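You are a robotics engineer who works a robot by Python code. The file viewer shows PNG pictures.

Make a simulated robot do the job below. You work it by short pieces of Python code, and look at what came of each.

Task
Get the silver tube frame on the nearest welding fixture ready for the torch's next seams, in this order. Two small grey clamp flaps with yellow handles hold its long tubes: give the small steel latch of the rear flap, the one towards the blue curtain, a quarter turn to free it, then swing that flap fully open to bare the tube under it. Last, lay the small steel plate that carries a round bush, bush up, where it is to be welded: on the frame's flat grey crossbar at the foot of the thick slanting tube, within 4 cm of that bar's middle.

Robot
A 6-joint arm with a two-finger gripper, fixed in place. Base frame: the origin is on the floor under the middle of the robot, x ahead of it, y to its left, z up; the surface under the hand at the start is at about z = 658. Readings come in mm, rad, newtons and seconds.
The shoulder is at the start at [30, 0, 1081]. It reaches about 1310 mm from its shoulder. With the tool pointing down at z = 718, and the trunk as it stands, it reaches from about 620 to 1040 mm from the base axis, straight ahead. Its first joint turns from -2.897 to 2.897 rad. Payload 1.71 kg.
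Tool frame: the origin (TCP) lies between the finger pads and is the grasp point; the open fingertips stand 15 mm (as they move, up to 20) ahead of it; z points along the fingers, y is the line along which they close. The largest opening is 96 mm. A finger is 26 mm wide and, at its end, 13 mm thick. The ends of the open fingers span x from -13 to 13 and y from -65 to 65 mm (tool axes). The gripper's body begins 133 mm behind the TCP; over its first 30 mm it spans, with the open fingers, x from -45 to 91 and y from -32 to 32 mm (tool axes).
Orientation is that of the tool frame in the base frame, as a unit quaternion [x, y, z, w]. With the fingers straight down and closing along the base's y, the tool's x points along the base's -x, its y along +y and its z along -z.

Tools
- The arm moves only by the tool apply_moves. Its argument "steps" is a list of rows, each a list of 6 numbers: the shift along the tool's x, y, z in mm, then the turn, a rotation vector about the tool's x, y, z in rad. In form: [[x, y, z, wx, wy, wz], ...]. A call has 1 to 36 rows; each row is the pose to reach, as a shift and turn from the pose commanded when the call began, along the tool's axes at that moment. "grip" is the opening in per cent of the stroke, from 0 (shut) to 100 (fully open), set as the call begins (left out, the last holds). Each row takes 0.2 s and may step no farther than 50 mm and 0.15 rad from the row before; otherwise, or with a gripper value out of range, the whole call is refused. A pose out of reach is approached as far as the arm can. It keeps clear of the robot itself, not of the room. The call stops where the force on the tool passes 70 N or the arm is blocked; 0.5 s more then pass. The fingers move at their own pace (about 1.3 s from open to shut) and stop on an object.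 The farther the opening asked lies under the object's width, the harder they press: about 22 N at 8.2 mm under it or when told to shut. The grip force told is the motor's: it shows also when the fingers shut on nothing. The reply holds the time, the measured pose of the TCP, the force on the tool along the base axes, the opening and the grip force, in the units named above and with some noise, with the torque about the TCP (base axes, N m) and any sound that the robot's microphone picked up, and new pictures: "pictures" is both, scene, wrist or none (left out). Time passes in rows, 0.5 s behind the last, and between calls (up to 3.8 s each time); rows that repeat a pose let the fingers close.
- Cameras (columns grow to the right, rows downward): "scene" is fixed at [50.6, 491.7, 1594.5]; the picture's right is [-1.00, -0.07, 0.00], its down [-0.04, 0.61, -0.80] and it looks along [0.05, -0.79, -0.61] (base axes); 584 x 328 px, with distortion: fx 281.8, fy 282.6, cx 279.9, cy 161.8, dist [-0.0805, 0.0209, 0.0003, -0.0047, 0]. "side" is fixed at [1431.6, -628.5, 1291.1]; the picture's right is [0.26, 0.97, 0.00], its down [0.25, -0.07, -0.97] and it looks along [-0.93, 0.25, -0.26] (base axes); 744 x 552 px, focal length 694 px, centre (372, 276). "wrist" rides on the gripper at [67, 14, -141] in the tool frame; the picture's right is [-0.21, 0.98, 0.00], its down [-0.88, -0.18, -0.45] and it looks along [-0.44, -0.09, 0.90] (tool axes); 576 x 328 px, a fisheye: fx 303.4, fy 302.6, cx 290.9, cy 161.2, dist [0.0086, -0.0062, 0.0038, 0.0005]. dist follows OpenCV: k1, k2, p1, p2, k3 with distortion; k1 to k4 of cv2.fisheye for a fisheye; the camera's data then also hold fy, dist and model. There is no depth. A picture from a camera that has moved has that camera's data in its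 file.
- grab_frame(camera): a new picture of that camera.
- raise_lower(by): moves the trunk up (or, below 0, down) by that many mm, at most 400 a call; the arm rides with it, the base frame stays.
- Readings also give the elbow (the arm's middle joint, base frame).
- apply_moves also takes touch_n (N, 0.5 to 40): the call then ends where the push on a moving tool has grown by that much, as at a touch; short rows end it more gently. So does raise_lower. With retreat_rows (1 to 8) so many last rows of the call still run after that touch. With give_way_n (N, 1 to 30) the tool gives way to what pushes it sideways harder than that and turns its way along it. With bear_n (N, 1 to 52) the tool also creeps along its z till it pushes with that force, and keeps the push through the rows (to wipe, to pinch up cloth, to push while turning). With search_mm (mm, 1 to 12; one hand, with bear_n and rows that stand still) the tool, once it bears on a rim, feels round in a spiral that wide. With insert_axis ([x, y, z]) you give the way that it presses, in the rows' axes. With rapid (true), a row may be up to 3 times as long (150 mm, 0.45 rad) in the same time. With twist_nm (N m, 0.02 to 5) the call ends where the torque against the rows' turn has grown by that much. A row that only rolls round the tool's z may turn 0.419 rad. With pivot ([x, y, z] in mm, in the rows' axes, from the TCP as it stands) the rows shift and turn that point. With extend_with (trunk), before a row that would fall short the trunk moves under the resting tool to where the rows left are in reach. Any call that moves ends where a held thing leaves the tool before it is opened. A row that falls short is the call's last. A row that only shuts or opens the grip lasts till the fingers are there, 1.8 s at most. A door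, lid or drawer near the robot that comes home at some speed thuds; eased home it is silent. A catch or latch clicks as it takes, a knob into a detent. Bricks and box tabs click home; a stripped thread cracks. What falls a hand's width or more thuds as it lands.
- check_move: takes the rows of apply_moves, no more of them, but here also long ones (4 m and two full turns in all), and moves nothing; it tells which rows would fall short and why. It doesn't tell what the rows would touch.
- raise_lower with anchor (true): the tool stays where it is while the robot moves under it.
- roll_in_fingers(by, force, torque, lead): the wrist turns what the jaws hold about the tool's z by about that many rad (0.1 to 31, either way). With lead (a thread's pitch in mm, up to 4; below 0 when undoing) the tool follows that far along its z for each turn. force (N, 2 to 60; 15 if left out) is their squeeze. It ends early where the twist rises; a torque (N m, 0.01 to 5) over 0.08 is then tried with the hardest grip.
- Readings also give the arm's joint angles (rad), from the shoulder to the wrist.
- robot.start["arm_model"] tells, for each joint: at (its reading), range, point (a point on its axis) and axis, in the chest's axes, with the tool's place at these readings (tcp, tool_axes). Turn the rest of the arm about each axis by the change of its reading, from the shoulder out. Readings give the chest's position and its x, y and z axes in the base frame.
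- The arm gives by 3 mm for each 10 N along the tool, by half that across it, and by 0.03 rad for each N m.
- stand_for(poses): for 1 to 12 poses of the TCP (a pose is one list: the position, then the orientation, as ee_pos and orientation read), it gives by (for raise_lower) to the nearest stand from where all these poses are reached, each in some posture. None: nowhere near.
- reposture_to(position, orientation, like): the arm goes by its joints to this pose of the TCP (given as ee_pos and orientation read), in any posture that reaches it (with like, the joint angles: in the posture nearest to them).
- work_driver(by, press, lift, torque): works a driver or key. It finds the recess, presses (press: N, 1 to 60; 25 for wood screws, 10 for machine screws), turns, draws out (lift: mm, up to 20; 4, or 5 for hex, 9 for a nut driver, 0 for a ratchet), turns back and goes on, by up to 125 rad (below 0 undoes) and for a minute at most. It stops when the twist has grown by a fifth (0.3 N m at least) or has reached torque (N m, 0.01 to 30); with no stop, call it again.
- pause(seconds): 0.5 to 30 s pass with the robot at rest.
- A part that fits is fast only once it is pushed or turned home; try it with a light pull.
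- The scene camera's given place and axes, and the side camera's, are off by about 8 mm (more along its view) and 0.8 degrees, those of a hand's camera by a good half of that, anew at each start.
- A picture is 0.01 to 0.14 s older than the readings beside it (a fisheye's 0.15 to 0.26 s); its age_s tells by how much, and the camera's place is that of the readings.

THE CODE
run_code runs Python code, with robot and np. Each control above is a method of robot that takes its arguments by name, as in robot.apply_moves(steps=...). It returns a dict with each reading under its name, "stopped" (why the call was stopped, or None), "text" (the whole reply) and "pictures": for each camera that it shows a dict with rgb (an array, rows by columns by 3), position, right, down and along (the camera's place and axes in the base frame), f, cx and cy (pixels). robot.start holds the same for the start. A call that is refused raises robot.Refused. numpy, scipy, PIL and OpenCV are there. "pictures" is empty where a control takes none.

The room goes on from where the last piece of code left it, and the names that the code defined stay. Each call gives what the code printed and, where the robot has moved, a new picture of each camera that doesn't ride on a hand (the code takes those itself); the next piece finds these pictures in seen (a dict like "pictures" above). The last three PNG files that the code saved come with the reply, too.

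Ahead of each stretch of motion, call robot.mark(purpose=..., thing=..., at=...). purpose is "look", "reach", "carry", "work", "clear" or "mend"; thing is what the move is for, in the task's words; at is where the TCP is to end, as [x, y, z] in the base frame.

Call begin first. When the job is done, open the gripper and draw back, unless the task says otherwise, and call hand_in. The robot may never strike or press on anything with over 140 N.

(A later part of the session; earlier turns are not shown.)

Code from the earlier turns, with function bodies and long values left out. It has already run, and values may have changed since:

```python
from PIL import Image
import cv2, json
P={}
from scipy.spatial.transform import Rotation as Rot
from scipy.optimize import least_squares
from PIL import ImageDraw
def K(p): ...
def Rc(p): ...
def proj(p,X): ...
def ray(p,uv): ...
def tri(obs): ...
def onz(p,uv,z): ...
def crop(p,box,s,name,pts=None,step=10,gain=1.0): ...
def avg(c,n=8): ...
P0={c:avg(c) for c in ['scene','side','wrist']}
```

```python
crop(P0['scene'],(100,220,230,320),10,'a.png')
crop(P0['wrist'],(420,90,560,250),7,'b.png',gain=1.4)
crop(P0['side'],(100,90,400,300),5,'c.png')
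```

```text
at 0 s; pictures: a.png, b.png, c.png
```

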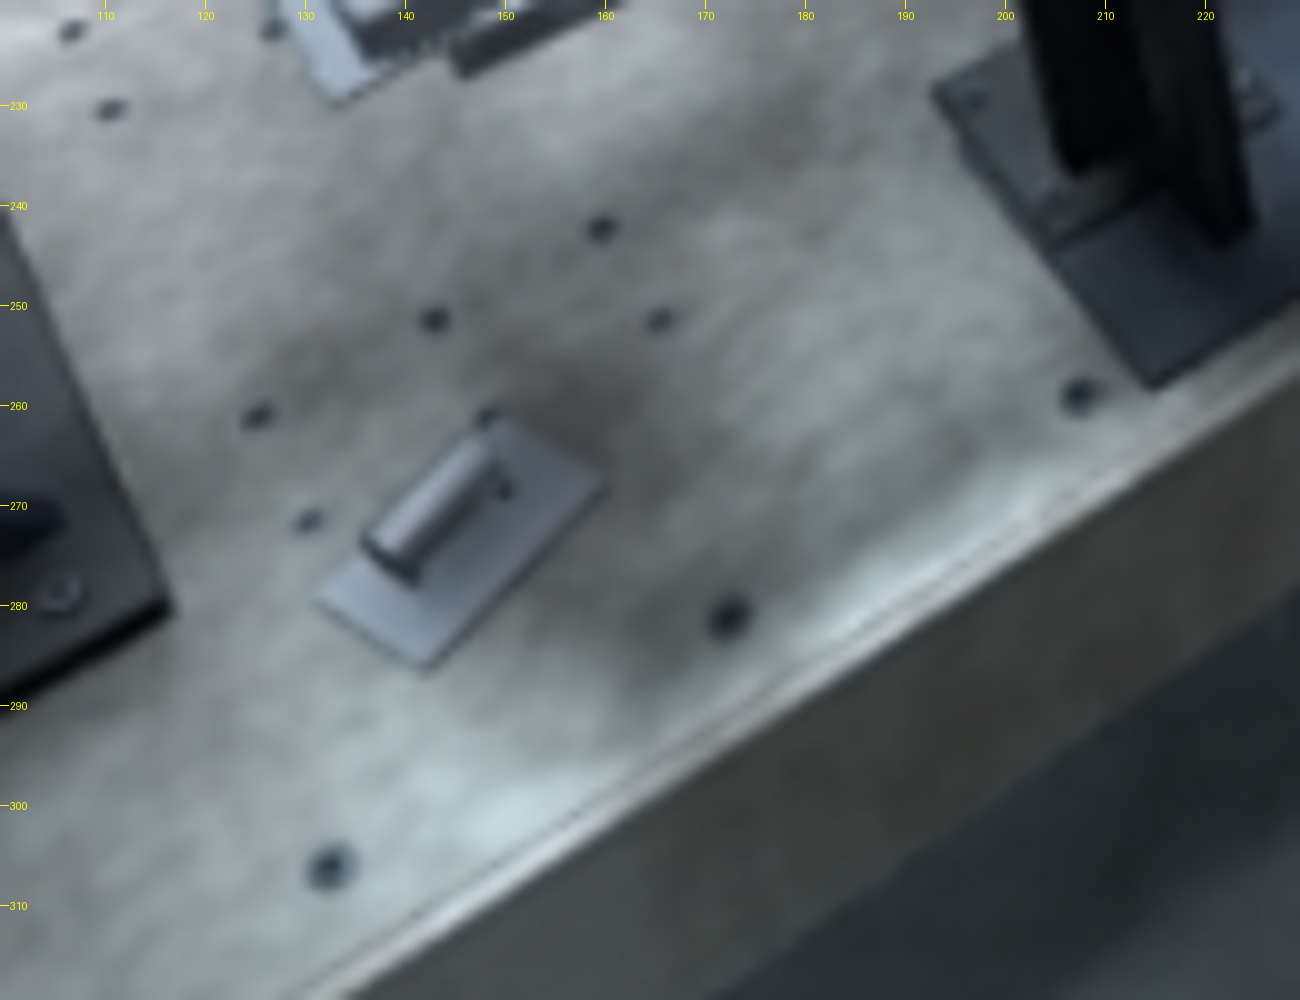

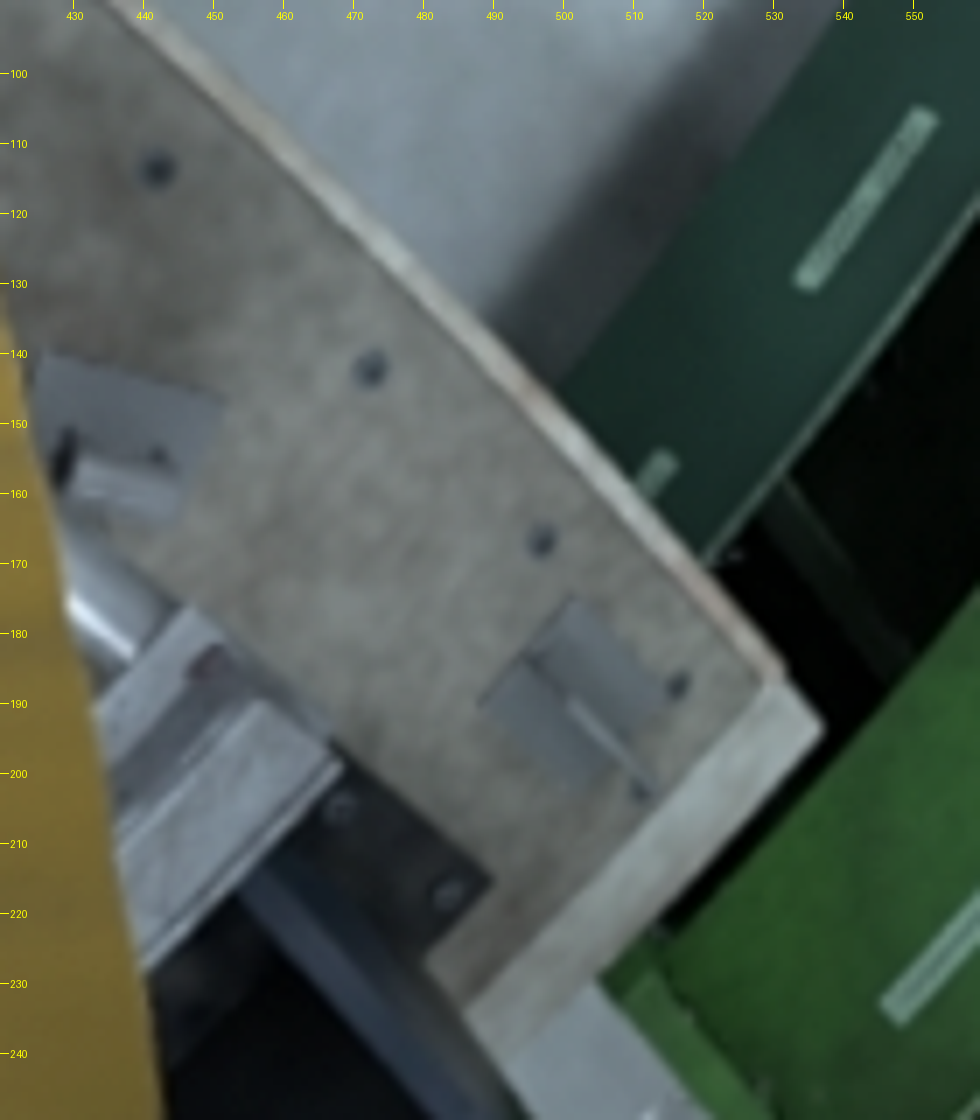

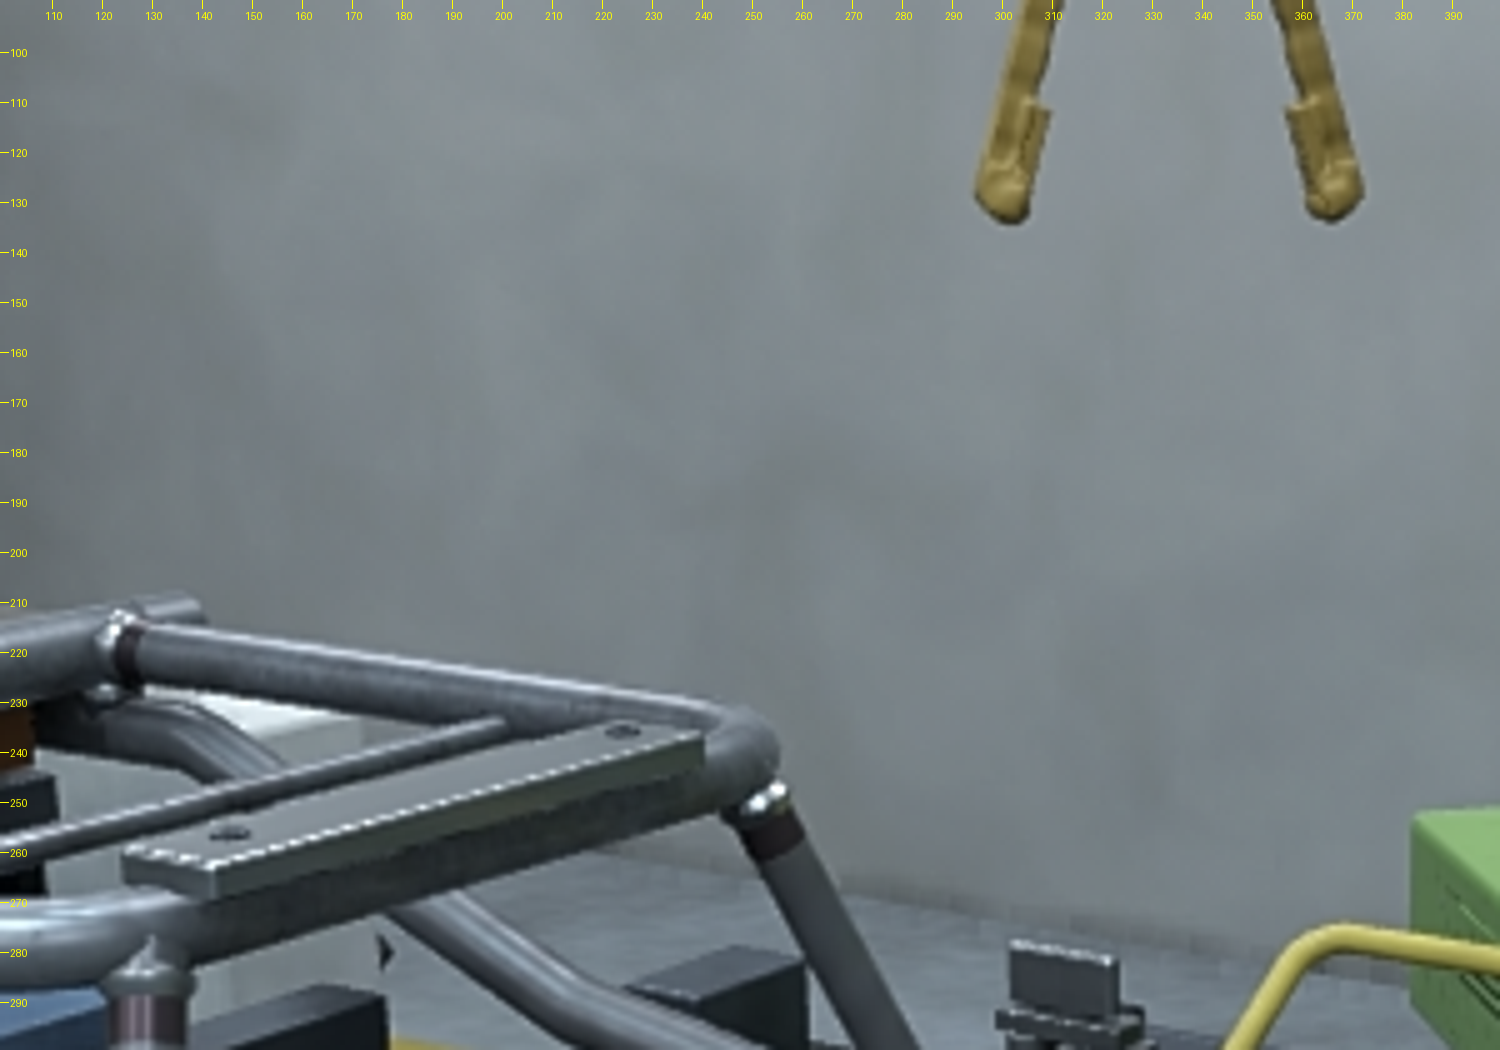

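```python
st=robot.start
def Rq(q): return Rot.from_quat(q).as_matrix()
VIEW={'scene':P0['scene'],'side':P0['side'],'w0':P0['wrist']}
OBS={
'rs1':{'side':(208.5,413.8),'w0':(223,265.7),'scene':(173.5,136.4)},
'rs2':{'side':(221.2,417.5),'w0':(231,268.8),'scene':(169.6,137.4)},
'rs3':{'side':(260.7,430.0),'w0':(254.5,279.7),'scene':(157.2,141.4)},
'rfA':{'side':(207,386.5),'w0':(213,250.8)},
'rfB':{'side':(288.8,409.8),'w0':(266.8,275.8)},
'fs1':{'side':(370,308.5),'w0':(335.2,77.6),'scene':(233.4,178.2)},
'fs2':{'side':(379.9,310.4),'w0':(345.6,84.8),'scene':(229.4,179.8)},
'fs3':{'w0':(375.1,106.1),'scene':(215.1,187.4)},
'ffA':{'side':(340.8,304.3),'w0':(300.5,82.8),'scene':(236.8,166.9)},
'ffB':{'side':(406.3,316.5),'w0':(367.8,128.4),'scene':(207.5,180.8)},
'fc1':{'side':(295.9,309.1),'w0':(248.1,68.4),'scene':(248.4,159.6)},
'fc2':{'side':(403.6,330.4),'w0':(369.5,145.8)},
'h1':{'side':(223.9,235.9),'w0':(141.3,126.2),'scene':(247.2,115.4)},
'h2':{'side':(145.5,256.1),'w0':(110.2,216.2)},
'T0':{'side':(563.3,470.3),'w0':(404.1,81.1),'scene':(207.4,259.1)},
'T1':{'side':(652.2,493.7),'w0':(441.9,113.8),'scene':(172.4,281.2)},
'T2':{'w0':(472.5,142.2),'scene':(132.5,306.2)},
'cb1':{'side':(583.8,370.7),'scene':(133.2,229.9)},
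'cb2':{'side':(483.3,508.7),'scene':(100.5,171.6)},
'cb3':{'side':(414,485.8),'scene':(119.5,164.5),'w0':(325.5,294)},
'pl1':{'side':(556.8,492.2),'scene':(159.9,267.3),'w0':(425.5,139.5)},
'pl2':{'side':(612.5,497),'scene':(141.8,286.2),'w0':(451.2,146.8)},
'pl3':{'side':(620.3,519.2),'scene':(130.7,279.2)},
't3':{'side':(516.8,504.2),'scene':(165.5,251.5)},
't4':{'side':(503.8,524),'scene':(159.6,242.3)},
't5':{'side':(608.2,531.8),'scene':(130.3,271.6)},
}
FIX=[('side',np.array(st['ee_pos'])+Rq(st['orientation'])@[0,0,15],(333.7,134.1),1.0)]
def corr(p,d):
    q=dict(p); R=Rc(p); 
    R2=Rot.from_rotvec(d[3:]).as_matrix()@R
    q['right'],q['down'],q['along']=R2; q['position']=p['position']+R.T@d[:3]; return q
def camof(v): return {'scene':0,'side':1}.get(v,2)
def BA(verbose=True,extra=None):
    global D,X,CV
    names=list(OBS); X0=np.array([tri([(VIEW[v],uv) for v,uv in OBS[n].items()])[0] for n in names])
    def res(x):
        d=x[:18].reshape(3,6); Xs=x[18:].reshape(-1,3); r=[]
        for v in VIEW:
            c=corr(VIEW[v],d[camof(v)]); idx=[i for i,n in enumerate(names) if v in OBS[n]]
            if idx: r+=list(((proj(c,Xs[idx])-np.array([OBS[names[i]][v] for i in idx]))/0.5).ravel())
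        for v,Xf,uv,s in FIX: r+=list((proj(corr(VIEW[v],d[camof(v)]),Xf)[0]-uv)/s)
        for i,(a,b) in enumerate([(6,.01),(6,.01),(3,.006)]): r+=list(d[i,:3]/a)+list(d[i,3:]/b)
        for n in ['T0','T1','T2','t3','t4','t5']: r.append((Xs[names.index(n),2]-658.5)/3)
        if extra: r+=extra(dict(zip(names,Xs)),d)
        return np.array(r)
    s=least_squares(res,np.r_[np.zeros(18),X0.ravel()],x_scale='jac',loss='soft_l1',f_scale=2)
    D=s.x[:18].reshape(3,6); X=dict(zip(names,s.x[18:].reshape(-1,3))); CV={v:corr(VIEW[v],D[camof(v)]) for v in VIEW}
    print(s.cost); print(D.round(4))
    if verbose:
        for n in names: print(n,X[n].round(1),{v:list((proj(CV[v],X[n])[0]-uv).round(1)) for v,uv in OBS[n].items()})
np.set_printoptions(suppress=True,legacy='1.25') if np.__version__>='2' else np.set_printoptions(suppress=True)
BA()
```

```text
743.2272372453137
[[-4.0731 -3.6615  0.3177 -0.0136 -0.0017 -0.0035]
 [ 0.1013  1.1508 21.485   0.0028 -0.0022  0.0106]
 [-2.963   1.0121  2.4     0.004  -0.0041  0.0011]]
rs1 [ 629.5 -614.7  906.9] {'side': [0.0, 0.0], 'w0': [0.0, -0.1], 'scene': [-0.1, -0.5]}
rs2 [ 642.4 -600.5  906.7] {'side': [0.0, 0.0], 'w0': [-0.0, 0.1], 'scene': [0.1, 0.1]}
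rs3 [ 685.5 -558.7  907.3] {'side': [-0.1, -0.1], 'w0': [0.1, 0.1], 'scene': [0.1, 0.5]}
rfA [ 573.4 -614.3  917.9] {'side': [-0.2, -0.1], 'w0': [0.3, -0.1]}
rfB [ 664.7 -523.4  918.5] {'side': [-0.2, -0.0], 'w0': [0.4, -0.0]}
fs1 [ 284.1 -324.5  910.2] {'side': [0.3, 0.2], 'w0': [-0.1, -0.1], 'scene': [-0.1, -0.7]}
fs2 [ 298.  -310.5  910.3] {'side': [0.1, -0.0], 'w0': [-0.1, -0.2], 'scene': [-0.4, -0.1]}
fs3 [ 341.4 -267.7  907.5] {'w0': [-0.0, -0.0], 'scene': [-0.1, -0.0]}
ffA [ 280.2 -377.1  920.7] {'side': [-0.2, -0.0], 'w0': [0.1, -0.0], 'scene': [-0.1, 0.0]}
ffB [ 371.8 -286.2  921.2] {'side': [-0.2, 0.0], 'w0': [0.2, 0.1], 'scene': [0.2, 0.1]}
fc1 [ 244.5 -450.1  905.8] {'side': [0.1, 0.1], 'w0': [-0.0, 0.1], 'scene': [0.3, -0.2]}
fc2 [ 405.2 -296.4  909.7] {'side': [2.5, -0.3], 'w0': [-7.0, -0.1]}
h1 [ 259.6 -570.2 1046.6] {'side': [0.0, -0.0], 'w0': [-0.0, 0.0], 'scene': [0.0, 0.1]}
h2 [ 377.6 -688.5 1045.5] {'side': [0.2, 0.1], 'w0': [-0.2, 0.1]}
T0 [ 385.7 -112.9  620.4] {'side': [-67.6, -0.4], 'w0': [0.7, 0.3], 'scene': [-2.6, 9.6]}
T1 [493.7  -6.5 622.8] {'side': [-72.1, -0.3], 'w0': [0.7, 0.6], 'scene': [-4.6, 10.8]}
T2 [577.2  73.6 661.7] {'w0': [-0.3, -0.0], 'scene': [-0.0, 0.2]}
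cb1 [568.1 -71.1 884.4] {'side': [0.0, 0.0], 'scene': [0.1, -0.0]}
cb2 [ 855.9 -357.6  883. ] {'side': [-0.1, -0.0], 'scene': [-0.2, 0.2]}
cb3 [ 800.7 -411.9  883.3] {'side': [-0.1, -0.0], 'scene': [-0.3, -0.1], 'w0': [0.0, -0.2]}
pl1 [539.7 -79.6 664.4] {'side': [0.3, 0.0], 'scene': [0.4, -0.3], 'w0': [-0.1, 0.0]}
pl2 [574.9  -1.  665.7] {'side': [0.6, -0.0], 'scene': [0.5, -0.7], 'w0': [-0.4, -0.3]}
pl3 [627.8 -23.  664.3] {'side': [0.2, 0.0], 'scene': [0.4, -0.3]}
t3 [ 547.9 -153.5  659.4] {'side': [0.2, 0.1], 'scene': [0.4, -0.3]}
t4 [ 589.6 -195.3  659. ] {'side': [0.1, 0.1], 'scene': [0.3, -0.2]}
t5 [645.8 -54.9 660.3] {'side': [0.2, 0.1], 'scene': [0.6, -0.2]}
at 0 s; pictures: none, as the robot has not moved
```

```python
OBS['T2']['side']=OBS['T1']['side']; OBS['T1']['side']=OBS['T0'].pop('side'); OBS.pop('fc2')
BA()
print(proj(CV['side'],FIX[0][1]))
```

```text
12.104850086051165
[[-0.8618 -1.5638 -1.9626 -0.0132  0.0026 -0.0044]
 [-1.907   0.6287 12.753   0.0055 -0.005   0.0165]
 [-0.8264  1.7181  1.9421  0.0048 -0.0026  0.0022]]
rs1 [ 634.5 -615.7  904.4] {'side': [0.1, 0.1], 'w0': [-0.0, -0.1], 'scene': [-0.0, -0.5]}
rs2 [ 647.4 -601.5  904.3] {'side': [0.1, 0.0], 'w0': [-0.1, 0.1], 'scene': [0.1, 0.0]}
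rs3 [ 690.6 -559.4  905.1] {'side': [0.0, -0.0], 'w0': [-0.1, 0.2], 'scene': [0.1, 0.4]}
rfA [ 578.1 -615.4  915.2] {'side': [-0.1, -0.0], 'w0': [0.2, -0.1]}
rfB [ 669.4 -523.9  916.4] {'side': [-0.1, -0.0], 'w0': [0.1, -0.0]}
fs1 [ 286.  -323.   907.3] {'side': [0.3, 0.1], 'w0': [-0.2, -0.1], 'scene': [-0.0, -0.5]}
fs2 [ 299.9 -309.   907.6] {'side': [0.1, -0.1], 'w0': [-0.2, -0.1], 'scene': [-0.4, 0.0]}
fs3 [ 343.3 -265.9  905.5] {'w0': [-0.0, -0.0], 'scene': [-0.1, -0.0]}
ffA [ 282.1 -376.1  917.7] {'side': [-0.1, -0.1], 'w0': [0.0, 0.0], 'scene': [-0.1, 0.2]}
ffB [ 374.  -284.6  918.9] {'side': [-0.1, -0.0], 'w0': [0.1, 0.1], 'scene': [0.2, 0.2]}
fc1 [ 246.3 -449.7  902.2] {'side': [0.1, 0.0], 'w0': [-0.0, 0.1], 'scene': [0.4, -0.0]}
h1 [ 261.6 -571.4 1043.4] {'side': [-0.0, -0.1], 'w0': [0.0, 0.0], 'scene': [0.1, 0.2]}
h2 [ 381.1 -690.7 1042.7] {'side': [-0.0, -0.0], 'w0': [0.1, -0.0]}
T0 [ 375.6 -127.2  658.3] {'w0': [0.0, -0.0], 'scene': [-0.0, -0.0]}
T1 [478.6 -26.  657.1] {'side': [0.1, -0.2], 'w0': [-0.4, 0.0], 'scene': [-0.1, 0.2]}
T2 [579.9  76.4 659.2] {'w0': [-0.2, 0.1], 'scene': [0.1, 0.1], 'side': [0.1, -0.0]}
cb1 [570.6 -67.4 883.2] {'side': [-0.1, -0.0], 'scene': [-0.1, 0.1]}
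cb2 [ 860.9 -356.6  881.6] {'side': [-0.0, -0.0], 'scene': [-0.1, 0.1]}
cb3 [ 805.5 -411.3  881.5] {'side': [0.1, -0.0], 'scene': [-0.1, -0.2], 'w0': [-0.1, -0.2]}
pl1 [543.4 -75.7 661.4] {'side': [-0.2, 0.1], 'scene': [0.2, 0.1], 'w0': [0.5, 0.2]}
pl2 [578.7   3.5 663. ] {'side': [0.0, 0.1], 'scene': [0.1, -0.3], 'w0': [0.3, -0.1]}
pl3 [632.3 -18.3 662.1] {'side': [-0.0, -0.0], 'scene': [-0.1, 0.0]}
t3 [ 552.6 -150.1  656.9] {'side': [0.0, -0.0], 'scene': [-0.0, -0.1]}
t4 [ 594.6 -192.2  656.4] {'side': [0.0, -0.1], 'scene': [-0.1, -0.1]}
t5 [650.8 -50.7 658.3] {'side': [0.0, -0.0], 'scene': [0.0, -0.0]}
[[333.50136828 135.29680406]]
at 0 s; pictures: none, as the robot has not moved
```

```python
s2=np.sqrt(.5)
RF=np.array([[s2,s2,0],[-s2,s2,0],[0,0,1]])  # columns v,u,z
toF=lambda X:(np.array(X,float)@RF).round(1)
frF=lambda X:np.array(X,float)@RF.T
for n in X: print(n,toF(X[n]))
S=CV['side'];W=CV['w0'];C=CV['scene']
def onp(p,uv,ax,val):
    d=RF.T@ray(p,uv);o=RF.T@p['position'];return (o+d*(val-o[ax])/d[ax]).round(1)
a=lambda x,y:(90+x/6-.5,320+y/6-.5)
print('rear flap corners')
for nm,uv in [('free,latch end',a(513,348)),('free, other',a(1295,580)),('hinge latch end',a(165,505)),('hinge other',a(985,782)),('strike near corner',a(358,474)),('strike far',a(438,434)),('strike left',a(265,443))]:
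    print(nm,onp(S,uv,2,901.5),onp(S,uv,2,904))
b=lambda x,y:(280+x/8-.5,260+y/8-.5)
w=lambda x,y:(230+x/7-.5,y/7-.5)
sc=lambda x,y:(90+x/7-.5,110+y/7-.5)
print('front latch top ends')
for o in [[(S,b(184,149)),(W,w(128,199)),(C,sc(1213,319))],[(S,b(340,174)),(W,w(332,303)),(C,sc(1150,348))]]:
    x,e=tri(o);print(toF(x),e)
print('rear latch top ends')
for o in [[(S,a(199,256)),(C,sc(772,71))],[(S,a(355,292)),(C,sc(713,93))]]:
    x,e=tri(o);print(toF(x),e)
```

```text
rs1 [884.   13.3 904.4]
rs2 [883.1  32.5 904.3]
rs3 [883.8  92.8 905.1]
rfA [843.9 -26.3 915.2]
rfB [843.7 102.9 916.4]
fs1 [430.6 -26.2 907.3]
fs2 [430.5  -6.4 907.6]
fs3 [430.8  54.8 905.5]
ffA [465.4 -66.5 917.7]
ffB [465.7  63.2 918.9]
fc1 [ 492.2 -143.9  902.2]
h1 [ 589.1 -219.  1043.4]
h2 [ 757.9 -218.9 1042.7]
T0 [355.6 175.7 658.3]
T1 [356.8 320.1 657.1]
T2 [356.  464.1 659.2]
cb1 [451.1 355.9 883.2]
cb2 [861.  356.6 881.6]
cb3 [860.4 278.7 881.5]
pl1 [437.8 330.7 661.4]
pl2 [406.7 411.7 663. ]
pl3 [460.  434.1 662.1]
t3 [496.8 284.6 656.9]
t4 [556.3 284.5 656.4]
t5 [496.  424.3 658.3]
rear flap corners
free,latch end [ 822.9 -104.5  901.5] [ 826.9 -100.2  904. ]
free, other [822.6 111.8 901.5] [826.6 114.7 904. ]
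hinge latch end [ 919.1 -105.9  901.5] [ 922.5 -101.6  904. ]
hinge other [918.2 110.7 901.5] [921.7 113.6 904. ]
strike near corner [887.6 -83.7 901.5] [891.2 -79.6 904. ]
strike far [864.5 -84.5 901.5] [868.3 -80.3 904. ]
strike left [ 887.3 -112.1  901.5] [ 891.  -107.7  904. ]
front latch top ends
[ 433.9 -172.7  942. ] [array([-0.7, -0.1]), array([ 0.7, -0.7]), array([-0.3,  0. ])]
[ 432.5 -128.2  943. ] [array([ 0. , -0.3]), array([-0.3,  0.5]), array([0.1, 0.2])]
rear latch top ends
[ 883.4 -133.   938.5] [array([0., 0.]), array([-0.,  0.])]
[881.8 -86.7 939.5] [array([0.4, 0.4]), array([ 0. , -0.1])]
at 0 s; pictures: none, as the robot has not moved
```

```python
c_=lambda x,y:(150+x/6-.5,200+y/6-.5)
def line_u(obs):
    # line along u: intersect rays in the (v,z) plane
    A=[];B=[]
    for p,uv in obs:
        d=RF.T@ray(p,uv);o=RF.T@p['position'];n=np.array([d[2],-d[0]]);n/=np.linalg.norm(n);A.append(n);B.append(n@o[[0,2]])
    A=np.array(A);B=np.array(B);x=np.linalg.lstsq(A,B,rcond=None)[0];return x.round(1),(A@x-B).round(1)
print('bar',line_u([(S,a(1030,167)),(S,a(1280,226)),(W,c_(520,289)),(W,c_(720,380)),(C,sc(575,212))]))
print('post',onp(S,a(228,450),0,880),onp(S,a(265,680),0,880),onp(S,a(290,1000),0,880))
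print('fin',onp(S,a(185,352),0,883.5),onp(S,a(352,394),0,883.5),onp(S,a(185,262),0,883.5),onp(S,a(345,303),0,883.5))
print('latch bar',onp(S,a(172,372),0,889),onp(S,a(354,420),0,889),onp(S,a(357,455),0,889))
def RT(yaw,tilt=0):
    # yaw: direction of the tool's x in F (deg from +v, ccw); tilt about +u (deg; + leans the wrist towards +v)
    y=np.radians(yaw); x=np.array([np.cos(y),np.sin(y),0]); z=np.array([0,0,-1.]); M=np.c_[x,np.cross(z,x),z]
    return RF@Rot.from_rotvec([0,np.radians(tilt),0]).as_matrix()@M
CMD=[np.array(st['ee_pos'],float),Rq(st['orientation'])]
def rows(poses,base=None):
    p0,R0=base or CMD
    return [list(map(float,np.r_[R0.T@(p-p0),Rot.from_matrix(R0.T@R).as_rotvec()])) for p,R in poses]
pl=[(frF([880,-112,1040]),RT(90)),(frF([880,-112,937]),RT(90)),(frF([870,-122,937]),RT(180)),(frF([870,-122,1020]),RT(180)),(frF([815,38,965]),RT(90,-20)),(frF([920,38,1021]),RT(90,0)),(frF([1030,38,960]),RT(90,15)),(frF([1030,38,1060]),RT(90,0)),(frF([449,382,1000]),RT(111,0)),(frF([449,382,682]),RT(111,0)),(frF([656,318,930]),RT(90,0))]
print(robot.check_move(steps=rows(pl))['text'])
```

```text
bar (array([773. , 952.5]), array([ 0.5, -0.1, -0.2, -0.8,  1.1]))
post [ 880.  -132.9  891.8] [ 880.  -127.   837.8] [ 880.  -127.3  757.6]
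fin [ 883.5 -139.9  914.6] [883.5 -88.5 917.1] [ 883.5 -137.5  936.2] [883.5 -88.6 937.8]
latch bar [ 889.  -137.8  912.5] [889.  -82.1 914.8] [889.  -82.  906.9]
would fall short: row 1, 2, 3, 4, 5, 6, 7, 8, 9, 10, 11 (row 1: the arm would meet the robot's body; short by 465.0 mm and 2.356 rad; another posture of the arm reaches the last pose; with extend_with the robot looks for a place from which the rows are in reach)
at 0 s; pictures: scene, side
```

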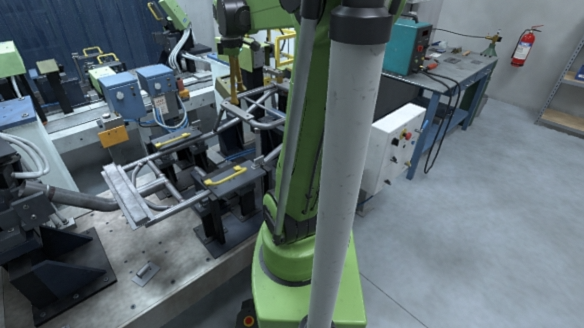

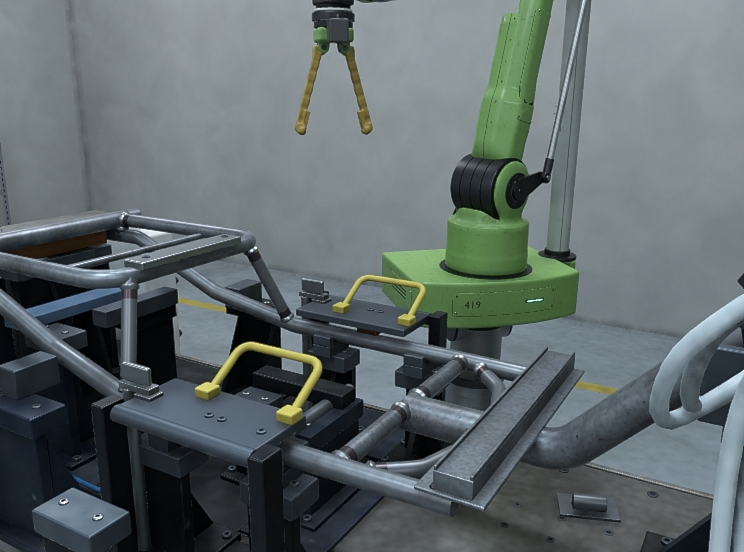

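```python
from scipy.spatial.transform import Slerp
def lin(p0,R0,p1,R1,n):
    sl=Slerp([0,1],Rot.from_matrix([R0,R1]))
    return [(p0+(p1-p0)*t,sl(t).as_matrix()) for t in np.linspace(0,1,n+1)[1:]]
def chk(pl):
    t=robot.check_move(steps=rows(pl))['text'];print(t)
H=frF([880,-112,1040])
for yaw in [225,270,180,90]:
    print(yaw); chk([(H,RT(yaw))]); chk(lin(*CMD,H,RT(yaw),20))
for d in [[20,0,0],[0,20,0],[0,-20,0],[0,0,-20],[0,0,20]]:
    print(d); chk([(CMD[0]+frF(d),CMD[1])])
```

```text
225
would fall short: row 1 (row 1: the arm would meet the robot's body; short by 466.0 mm and 0.0 rad; another posture of the arm reaches the last pose; with extend_with the robot looks for a place from which the rows are in reach)
would fall short: row 1, 2, 3, 4, 5, 6, 7, 8, 9, 10, 11, 12, 13, 14, 15, 16, 17, 18, 19, 20 (row 1: the arm would meet the robot's body; short by 22.0 mm and 0.0 rad; another posture of the arm reaches the last pose; with extend_with the robot looks for a place from which the rows are in reach)
270
would fall short: row 1 (row 1: the arm would meet the robot's body; short by 466.0 mm and 0.785 rad; another posture of the arm reaches the last pose; with extend_with the robot looks for a place from which the rows are in reach)
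would fall short: row 1, 2, 3, 4, 5, 6, 7, 8, 9, 10, 11, 12, 13, 14, 15, 16, 17, 18, 19, 20 (row 1: the arm would meet the robot's body; short by 22.0 mm and 0.035 rad; another posture of the arm reaches the last pose; with extend_with the robot looks for a place from which the rows are in reach)
180
would fall short: row 1 (row 1: the arm would meet the robot's body; short by 466.0 mm and 0.785 rad; another posture of the arm reaches the last pose; with extend_with the robot looks for a place from which the rows are in reach)
would fall short: row 1, 2, 3, 4, 5, 6, 7, 8, 9, 10, 11, 12, 13, 14, 15, 16, 17, 18, 19, 20 (row 1: the arm would meet the robot's body; short by 22.0 mm and 0.035 rad; another posture of the arm reaches the last pose; with extend_with the robot looks for a place from which the rows are in reach)
90
would fall short: row 1 (row 1: the arm would meet the robot's body; short by 465.0 mm and 2.356 rad; another posture of the arm reaches the last pose; with extend_with the robot looks for a place from which the rows are in reach)
would fall short: row 1, 2, 3, 4, 5, 6, 7, 8, 9, 10, 11, 12, 13, 14, 15, 16, 17, 18, 19, 20 (row 1: the arm would meet the robot's body; short by 22.0 mm and 0.105 rad; another posture of the arm reaches the last pose; with extend_with the robot looks for a place from which the rows are in reach)
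[20, 0, 0]
would fall short: row 1 (row 1: the arm would meet the robot's body; short by 17.0 mm and 0.0 rad; the last pose is in reach with the trunk moved by 100.0 mm; with extend_with the robot looks for a place from which the rows are in reach)
[0, 20, 0]
would fall short: row 1 (row 1: the arm would meet the robot's body; short by 5.0 mm and 0.0 rad; no clear posture reaches the last pose from here; it does with the tool turned by [0.0, 0.262, 0.0] rad about the base axes; with extend_with the robot looks for a place from which the rows are in reach)
[0, -20, 0]
would fall short: row 1 (row 1: the arm would meet the robot's body; short by 12.0 mm and 0.0 rad; the last pose is in reach with the trunk moved by -50.0 mm; with extend_with the robot looks for a place from which the rows are in reach)
[0, 0, -20]
would fall short: row 1 (row 1: the arm would meet the robot's body; short by 9.0 mm and 0.0 rad; the last pose is in reach with the trunk moved by -50.0 mm; with extend_with the robot looks for a place from which the rows are in reach)
[0, 0, 20]
every row is in reach
at 0 s; pictures: scene, side
```

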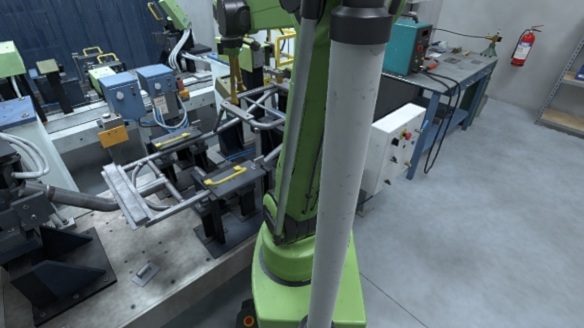

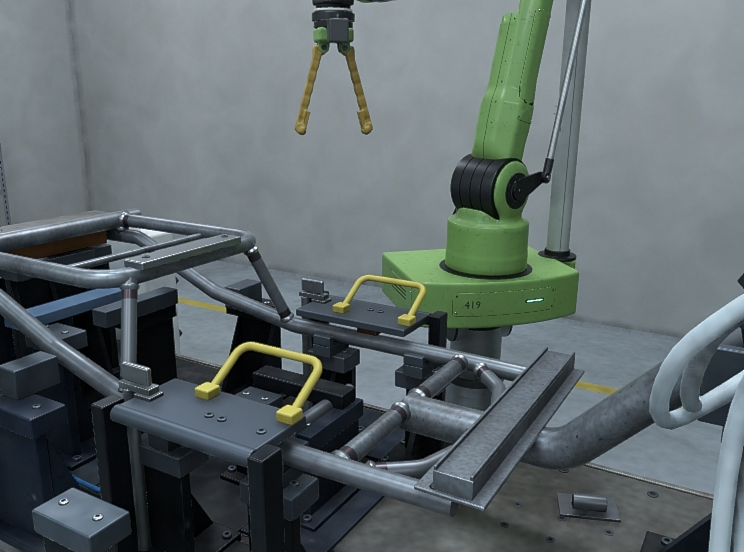

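```python
for d in [[20,0,10],[20,0,20],[20,20,10],[50,0,30],[50,0,50],[100,0,50],[100,0,100],[100,50,50],[100,-30,50],[0,50,10],[30,50,10]]:
    print(d,end=' '); t=robot.check_move(steps=rows([(CMD[0]+frF(d),CMD[1]),(H,RT(90))]))['text'];print(t[:130])
```

```text
[20, 0, 10] would fall short: row 1, 2 (row 1: the arm would meet the robot's body; short by 20.0 mm and 0.0 rad; another posture of the arm r
[20, 0, 20] would fall short: row 1, 2 (row 1: the arm would meet the robot's body; short by 25.0 mm and 0.0 rad; another posture of the arm r
[20, 20, 10] would fall short: row 1, 2 (row 1: the arm would meet the robot's body; short by 24.0 mm and 0.0 rad; another posture of the arm r
[50, 0, 30] would fall short: row 1, 2 (row 1: the arm would meet the robot's body; short by 56.0 mm and 0.0 rad; another posture of the arm r
[50, 0, 50] would fall short: row 1, 2 (row 1: the arm would meet the robot's body; short by 67.0 mm and 0.0 rad; another posture of the arm r
[100, 0, 50] would fall short: row 1, 2 (row 1: the arm would meet the robot's body; short by 109.0 mm and 0.0 rad; another posture of the arm 
[100, 0, 100] would fall short: row 1, 2 (row 1: the arm would meet the robot's body; short by 137.0 mm and 0.0 rad; another posture of the arm 
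[100, 50, 50] would fall short: row 1, 2 (row 1: the arm would meet the robot's body; short by 119.0 mm and 0.0 rad; another posture of the arm 
[100, -30, 50] would fall short: row 1, 2 (row 1: the arm would meet the robot's body; short by 113.0 mm and 0.0 rad; another posture of the arm 
[0, 50, 10] would fall short: row 1, 2 (row 1: the arm would meet the robot's body; short by 37.0 mm and 0.0 rad; another posture of the arm r
[30, 50, 10] would fall short: row 1, 2 (row 1: the arm would meet the robot's body; short by 48.0 mm and 0.0 rad; another posture of the arm r
at 0 s; pictures: scene, side
```

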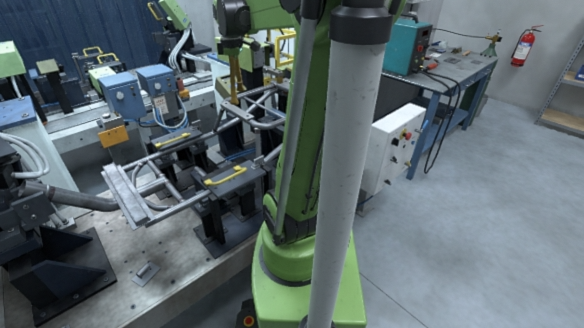

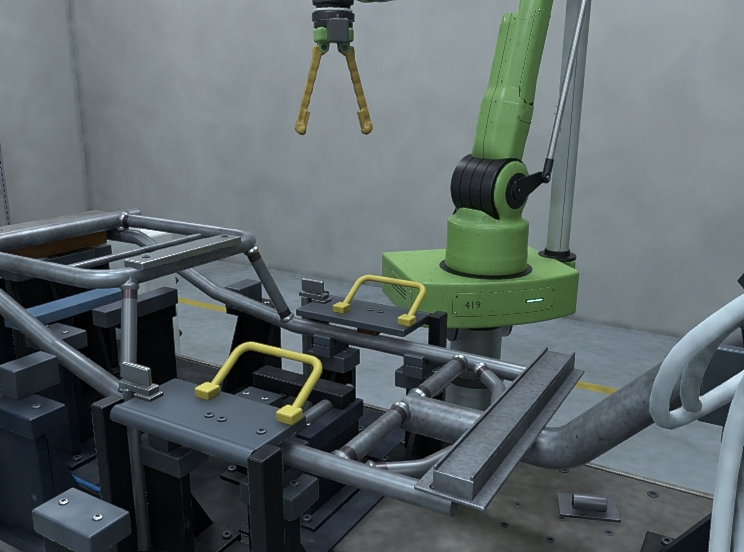

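```python
import re,itertools
def vline(obs):
    A=[];B=[]
    for p,uv in obs:
        d=ray(p,uv);o=p['position'];n=np.array([d[1],-d[0]]);n/=np.linalg.norm(n);A.append(n);B.append(n@o[:2])
    return np.linalg.lstsq(np.array(A),np.array(B),rcond=None)[0]
print('mast',vline([(S,(558,240)),(C,(357,50)),(C,(328,250))]))
def short(pl):
    r=robot.check_move(steps=rows(pl));t=r['text']
    if t.startswith('every'): return 'ok'
    return t[18:150]
print(robot.check_move(steps=[[0,0,0,0,0,0]]))
for d in itertools.product([-1,0,1],repeat=3):
    if any(d):
        dd=np.array(d)/np.linalg.norm(d)*60
        print(d,short([(CMD[0]+frF(dd),CMD[1])])[:80])
crop(P0['scene'],(200,0,420,140),6,'a.png',gain=1.3)
crop(P0['side'],(280,0,640,300),4,'b.png',gain=1.3)
```

```text
mast [ -6.18075482 208.16770309]
{'stopped': None, 'text': 'every row is in reach', 'every row is in reach': '', 'pictures': {}}
(-1, -1, -1) row 1 (row 1: the arm would meet the robot's body; short by 26.0 mm and 0.0 rad;
(-1, -1, 0) row 1 (row 1: the arm would meet the robot's body; short by 45.0 mm and 0.0 rad;
(-1, -1, 1) row 1 (row 1: the arm would meet the robot's body; short by 46.0 mm and 0.0 rad;
(-1, 0, -1) row 1 (row 1: the arm would meet the robot's body; short by 49.0 mm and 0.0 rad;
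(-1, 0, 0) row 1 (row 1: the arm would meet the robot's body; short by 54.0 mm and 0.0 rad;
(-1, 0, 1) row 1 (row 1: the arm would meet the robot's body; short by 54.0 mm and 0.0 rad;
(-1, 1, -1) row 1 (row 1: the arm would meet the robot's body; short by 51.0 mm and 0.0 rad;
(-1, 1, 0) row 1 (row 1: the arm would meet the robot's body; short by 54.0 mm and 0.0 rad;
(-1, 1, 1) row 1 (row 1: the arm would meet the robot's body; short by 54.0 mm and 0.0 rad;
(0, -1, -1) row 1 (row 1: the arm would meet the robot's body; short by 54.0 mm and 0.0 rad;
(0, -1, 0) row 1 (row 1: the arm would meet the robot's body; short by 53.0 mm and 0.0 rad;
(0, -1, 1) row 1 (row 1: the arm would meet the robot's body; short by 35.0 mm and 0.0 rad;
(0, 0, -1) row 1 (row 1: the arm would meet the robot's body; short by 48.0 mm and 0.0 rad;
(0, 0, 1) row 1 (row 1: the arm would meet the robot's body; short by 24.0 mm and 0.0 rad;
(0, 1, -1) ok
(0, 1, 0) row 1 (row 1: the arm would meet the robot's body; short by 45.0 mm and 0.0 rad;
(0, 1, 1) row 1 (row 1: the arm would meet the robot's body; short by 46.0 mm and 0.0 rad;
(1, -1, -1) row 1 (row 1: the arm would meet the robot's body; short by 57.0 mm and 0.0 rad;
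(1, -1, 0) row 1 (row 1: the arm would meet the robot's body; short by 57.0 mm and 0.0 rad;
(1, -1, 1) row 1 (row 1: the arm would meet the robot's body; short by 56.0 mm and 0.0 rad;
(1, 0, -1) row 1 (row 1: the arm would meet the robot's body; short by 57.0 mm and 0.0 rad;
(1, 0, 0) row 1 (row 1: the arm would meet the robot's body; short by 57.0 mm and 0.0 rad;
(1, 0, 1) row 1 (row 1: the arm would meet the robot's body; short by 56.0 mm and 0.0 rad;
(1, 1, -1) row 1 (row 1: the arm would meet the robot's body; short by 56.0 mm and 0.0 rad;
(1, 1, 0) row 1 (row 1: the arm would meet the robot's body; short by 55.0 mm and 0.0 rad;
(1, 1, 1) row 1 (row 1: the arm would meet the robot's body; short by 51.0 mm and 0.0 rad;
at 0 s; pictures: scene, side, a.png, b.png
```

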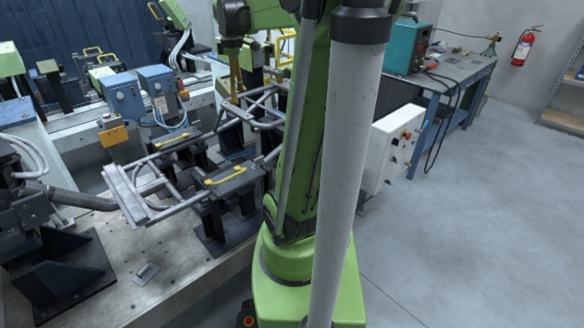

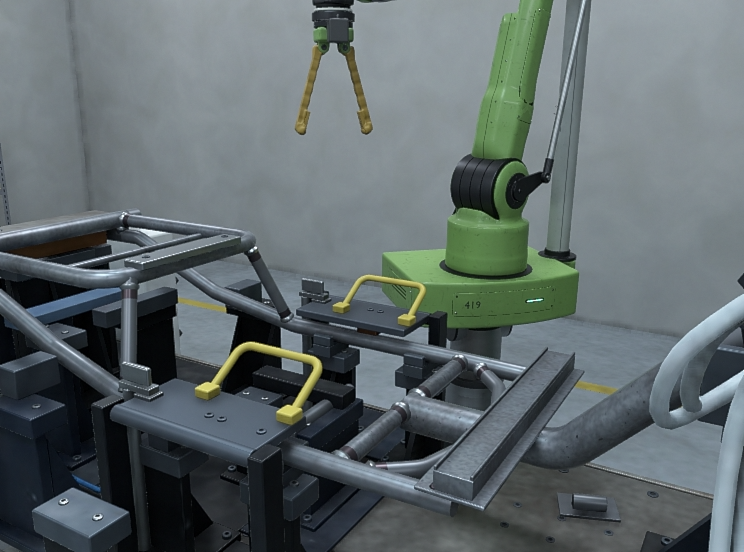

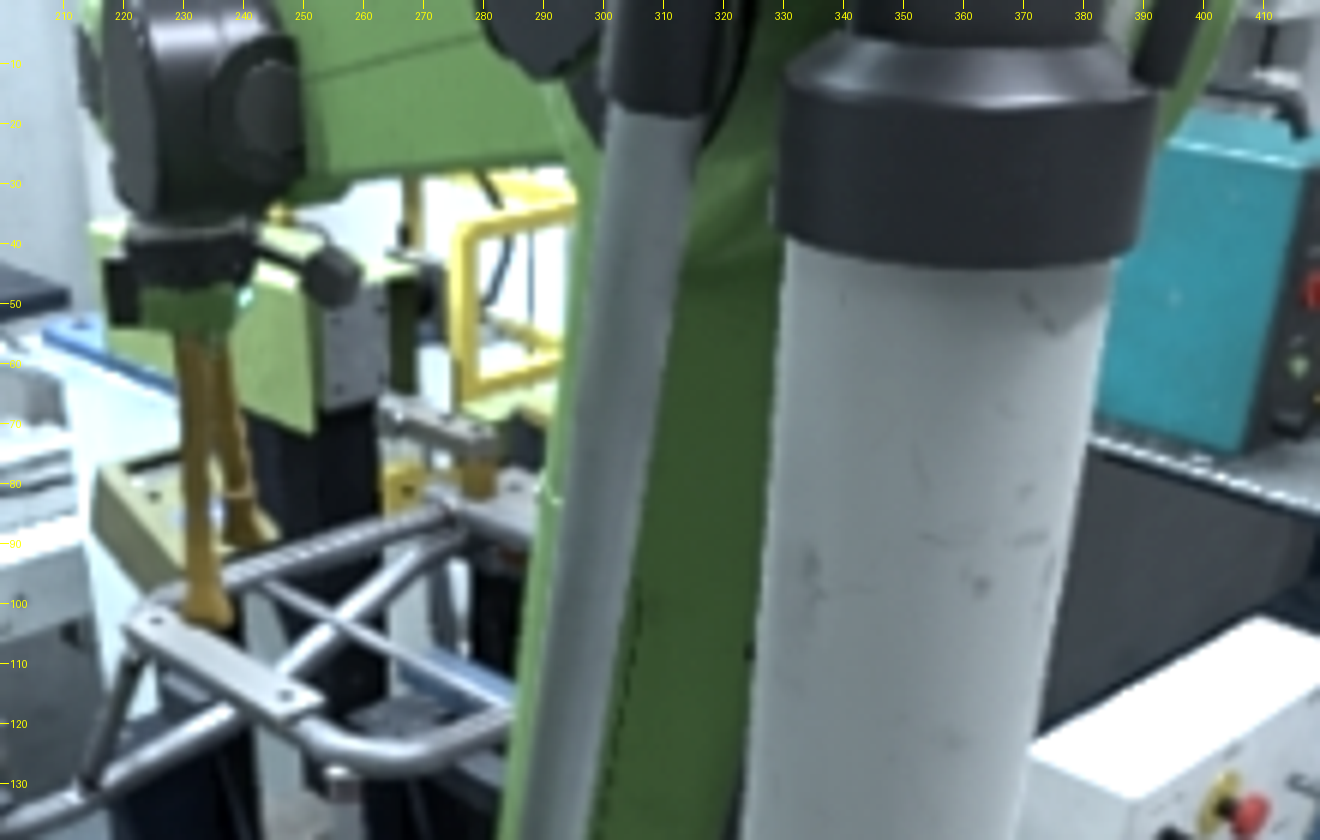

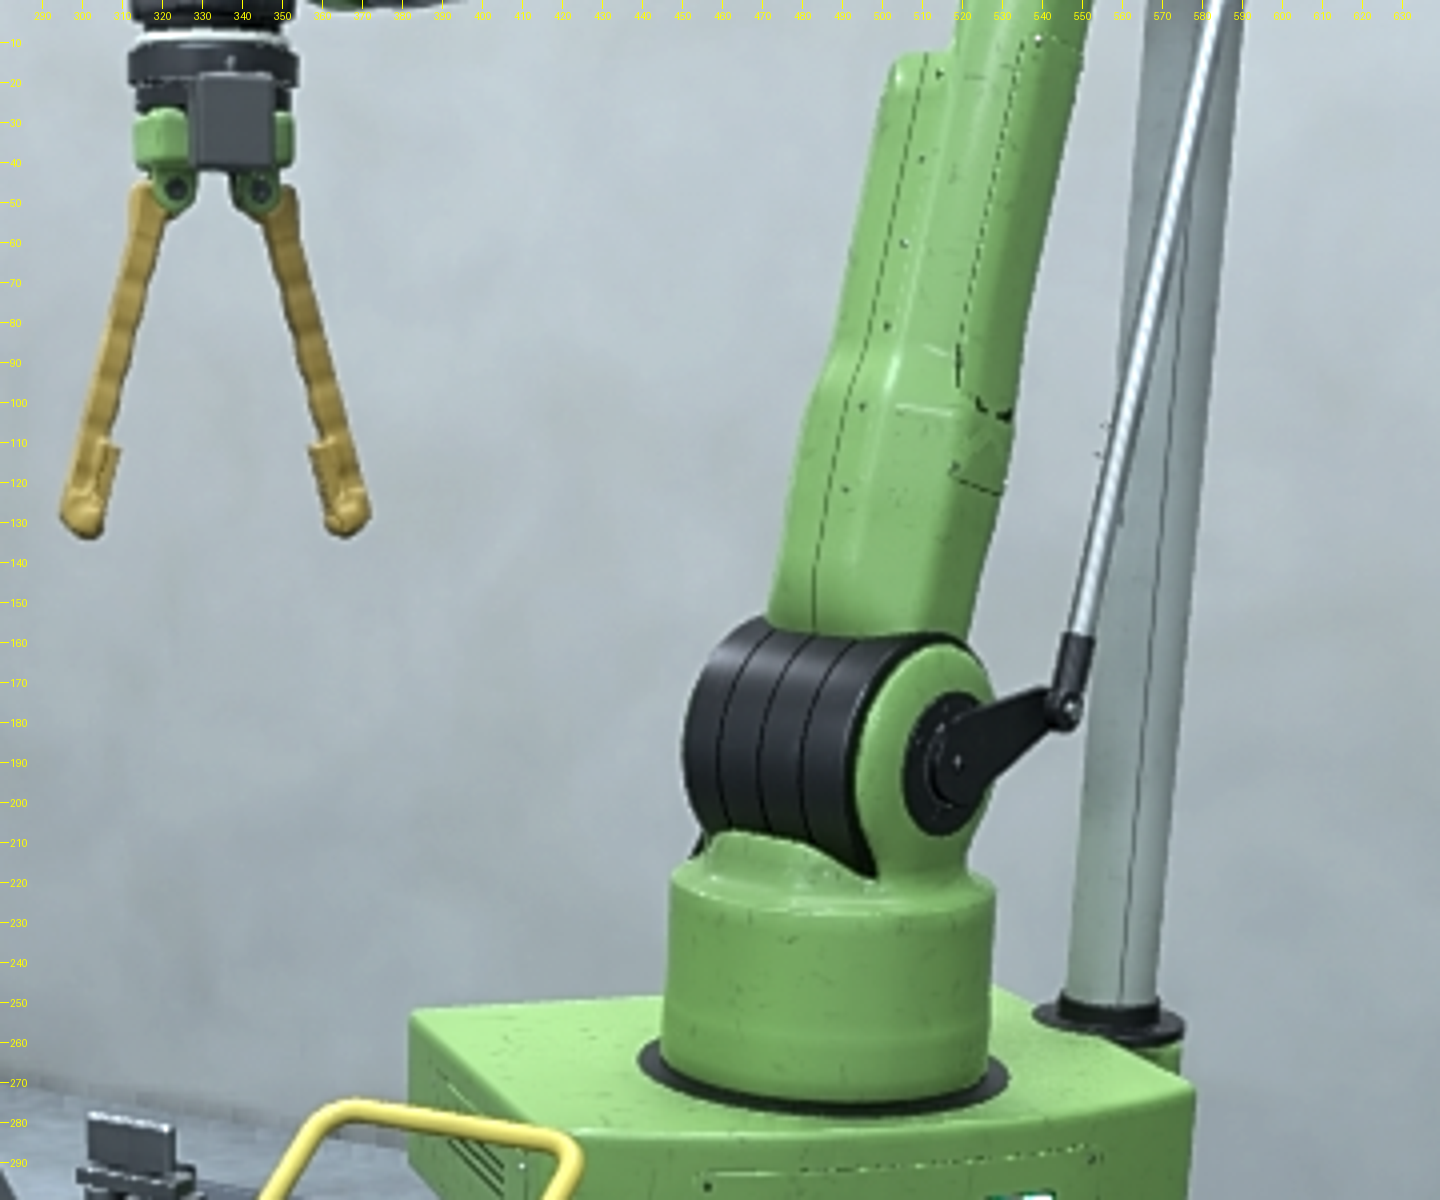

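```python
for d in [[0,42,-42],[0,20,-20],[0,10,-10],[5,60,-60],[0,80,-80],[10,42,0],[15,80,0],[20,120,0],[10,120,-60],[-5,0,-40],[-15,0,-80],[-15,-40,0],[0,0,20],[5,0,50],[5,0,100]]:
    print(d,short([(CMD[0]+frF(d),CMD[1]),(H,RT(90))]))
q=lambda R:list(map(float,Rot.from_matrix(R).as_quat()))
print(robot.stand_for(poses=[list(map(float,p))+q(R) for p,R in pl]))
```

```text
[0, 42, -42] row 2 (row 2: the arm would meet the robot's body; short by 455.0 mm and 2.356 rad; another posture of the arm reaches the last pose
[0, 20, -20] row 2 (row 2: the arm would meet the robot's body; short by 458.0 mm and 2.339 rad; another posture of the arm reaches the last pose
[0, 10, -10] row 2 (row 2: the arm would meet the robot's body; short by 462.0 mm and 2.356 rad; another posture of the arm reaches the last pose
[5, 60, -60] row 1, 2 (row 1: the arm would meet the robot's body; short by 30.0 mm and 0.0 rad; another posture of the arm reaches the last pose
[0, 80, -80] row 1, 2 (row 1: the arm would meet the robot's body; short by 26.0 mm and 0.0 rad; another posture of the arm reaches the last pose
[10, 42, 0] row 2 (row 2: the arm would meet the robot's body; short by 460.0 mm and 2.356 rad; another posture of the arm reaches the last pose
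[15, 80, 0] row 1, 2 (row 1: the arm would meet the robot's body; short by 53.0 mm and 0.0 rad; another posture of the arm reaches the last pose
[20, 120, 0] row 1, 2 (row 1: the arm would meet the robot's body; short by 96.0 mm and 0.0 rad; another posture of the arm reaches the last pose
[10, 120, -60] row 1, 2 (row 1: the arm would meet the robot's body; short by 102.0 mm and 0.0 rad; another posture of the arm reaches the last pos
[-5, 0, -40] row 1, 2 (row 1: the arm would meet the robot's body; short by 17.0 mm and 0.0 rad; another posture of the arm reaches the last pose
[-15, 0, -80] row 1, 2 (row 1: the arm would meet the robot's body; short by 42.0 mm and 0.0 rad; another posture of the arm reaches the last pose
[-15, -40, 0] row 2 (row 2: the arm would meet the robot's body; short by 479.0 mm and 2.356 rad; another posture of the arm reaches the last pose
[0, 0, 20] row 2 (row 2: the arm would meet the robot's body; short by 469.0 mm and 2.339 rad; another posture of the arm reaches the last pose
[5, 0, 50] row 2 (row 2: the arm would meet the robot's body; short by 481.0 mm and 2.339 rad; another posture of the arm reaches the last pose
[5, 0, 100] row 2 (row 2: the arm would meet the robot's body; short by 504.0 mm and 2.339 rad; another posture of the arm reaches the last pose
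{'stopped': None, 'text': 'by: None', 'by': None, 'pictures': {}}
at 0 s; pictures: scene, side
```

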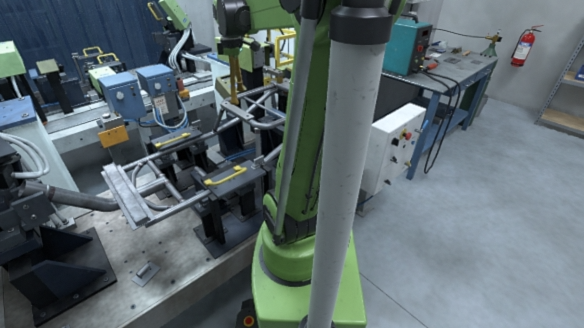

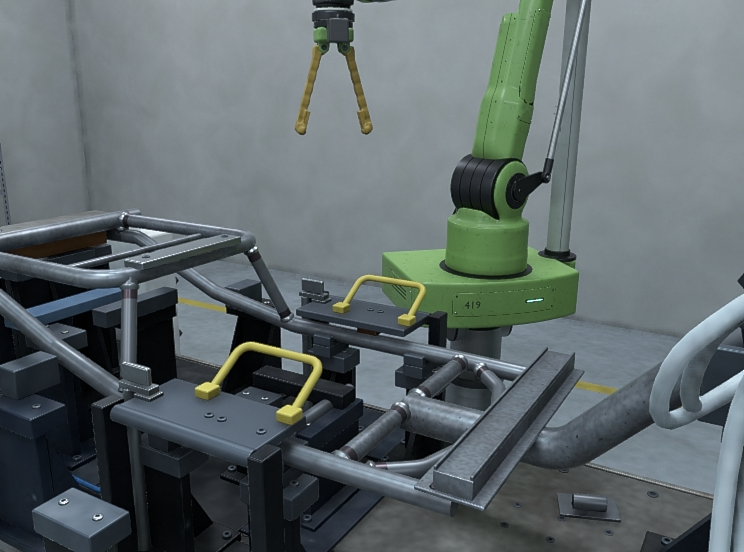

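```python
for p,R in pl:
    print(toF(p),robot.stand_for(poses=[list(map(float,p))+q(R)])['text'],'|',robot.check_move(steps=rows([(p,R)]))['text'][60:])
p0,R0=CMD
tips=[p0+R0@[0,s*55,15] for s in (1,-1)]
print(proj(C,tips),proj(S,tips),proj(W,tips))
```

```text
[ 880. -112. 1040.] by: 100.0 | 's body; short by 465.0 mm and 2.356 rad; another posture of the arm reaches the last pose; with extend_with the robot looks for a place from which the rows are in reach)
[ 880. -112.  937.] by: 0.0 | 's body; short by 515.0 mm and 2.356 rad; another posture of the arm reaches the last pose; with extend_with the robot looks for a place from which the rows are in reach)
[ 870. -122.  937.] by: 0.0 | 's body; short by 507.0 mm and 0.785 rad; another posture of the arm reaches the last pose; with extend_with the robot looks for a place from which the rows are in reach)
[ 870. -122. 1020.] by: 100.0 | 's body; short by 466.0 mm and 0.785 rad; another posture of the arm reaches the last pose; with extend_with the robot looks for a place from which the rows are in reach)
[815.  38. 965.] by: 0.0 | 's body; short by 463.0 mm and 2.356 rad; another posture of the arm reaches the last pose; with extend_with the robot looks for a place from which the rows are in reach)
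[ 920.   38. 1021.] by: 100.0 | 's body; short by 525.0 mm and 2.356 rad; another posture of the arm reaches the last pose; with extend_with the robot looks for a place from which the rows are in reach)
[1030.   38.  960.] by: None | 's body; short by 647.0 mm and 2.356 rad; no clear posture reaches the last pose from here; it does with the tool turned by [-0.367, -0.367, 0.0] rad about the base axes; with extend_with the robot looks for a place from which the rows are in reach)
[1030.   38. 1060.] by: None | 's body; short by 614.0 mm and 2.356 rad; another posture of the arm reaches the last pose; with extend_with the robot looks for a place from which the rows are in reach)
[ 449.  382. 1000.] by: 0.0 | 's body; short by 502.0 mm and 1.902 rad; another posture of the arm reaches the last pose; with extend_with the robot looks for a place from which the rows are in reach)
[449. 382. 682.] by: -100.0 | 's body; short by 644.0 mm and 1.78 rad; the last pose is in reach with the trunk moved by -50.0 mm; with extend_with the robot looks for a place from which the rows are in reach)
[656. 318. 930.] by: 0.0 | 's body; short by 534.0 mm and 2.321 rad; another posture of the arm reaches the last pose; with extend_with the robot looks for a place from which the rows are in reach)
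[[234.46879944 104.79279474]
 [240.55924003  91.28812303]] [[365.12293757 135.35194546]
 [301.1204642  135.24033853]] [[389.26507457 123.77401659]
 [201.54796449 159.57493689]]
at 0 s; pictures: scene, side
```

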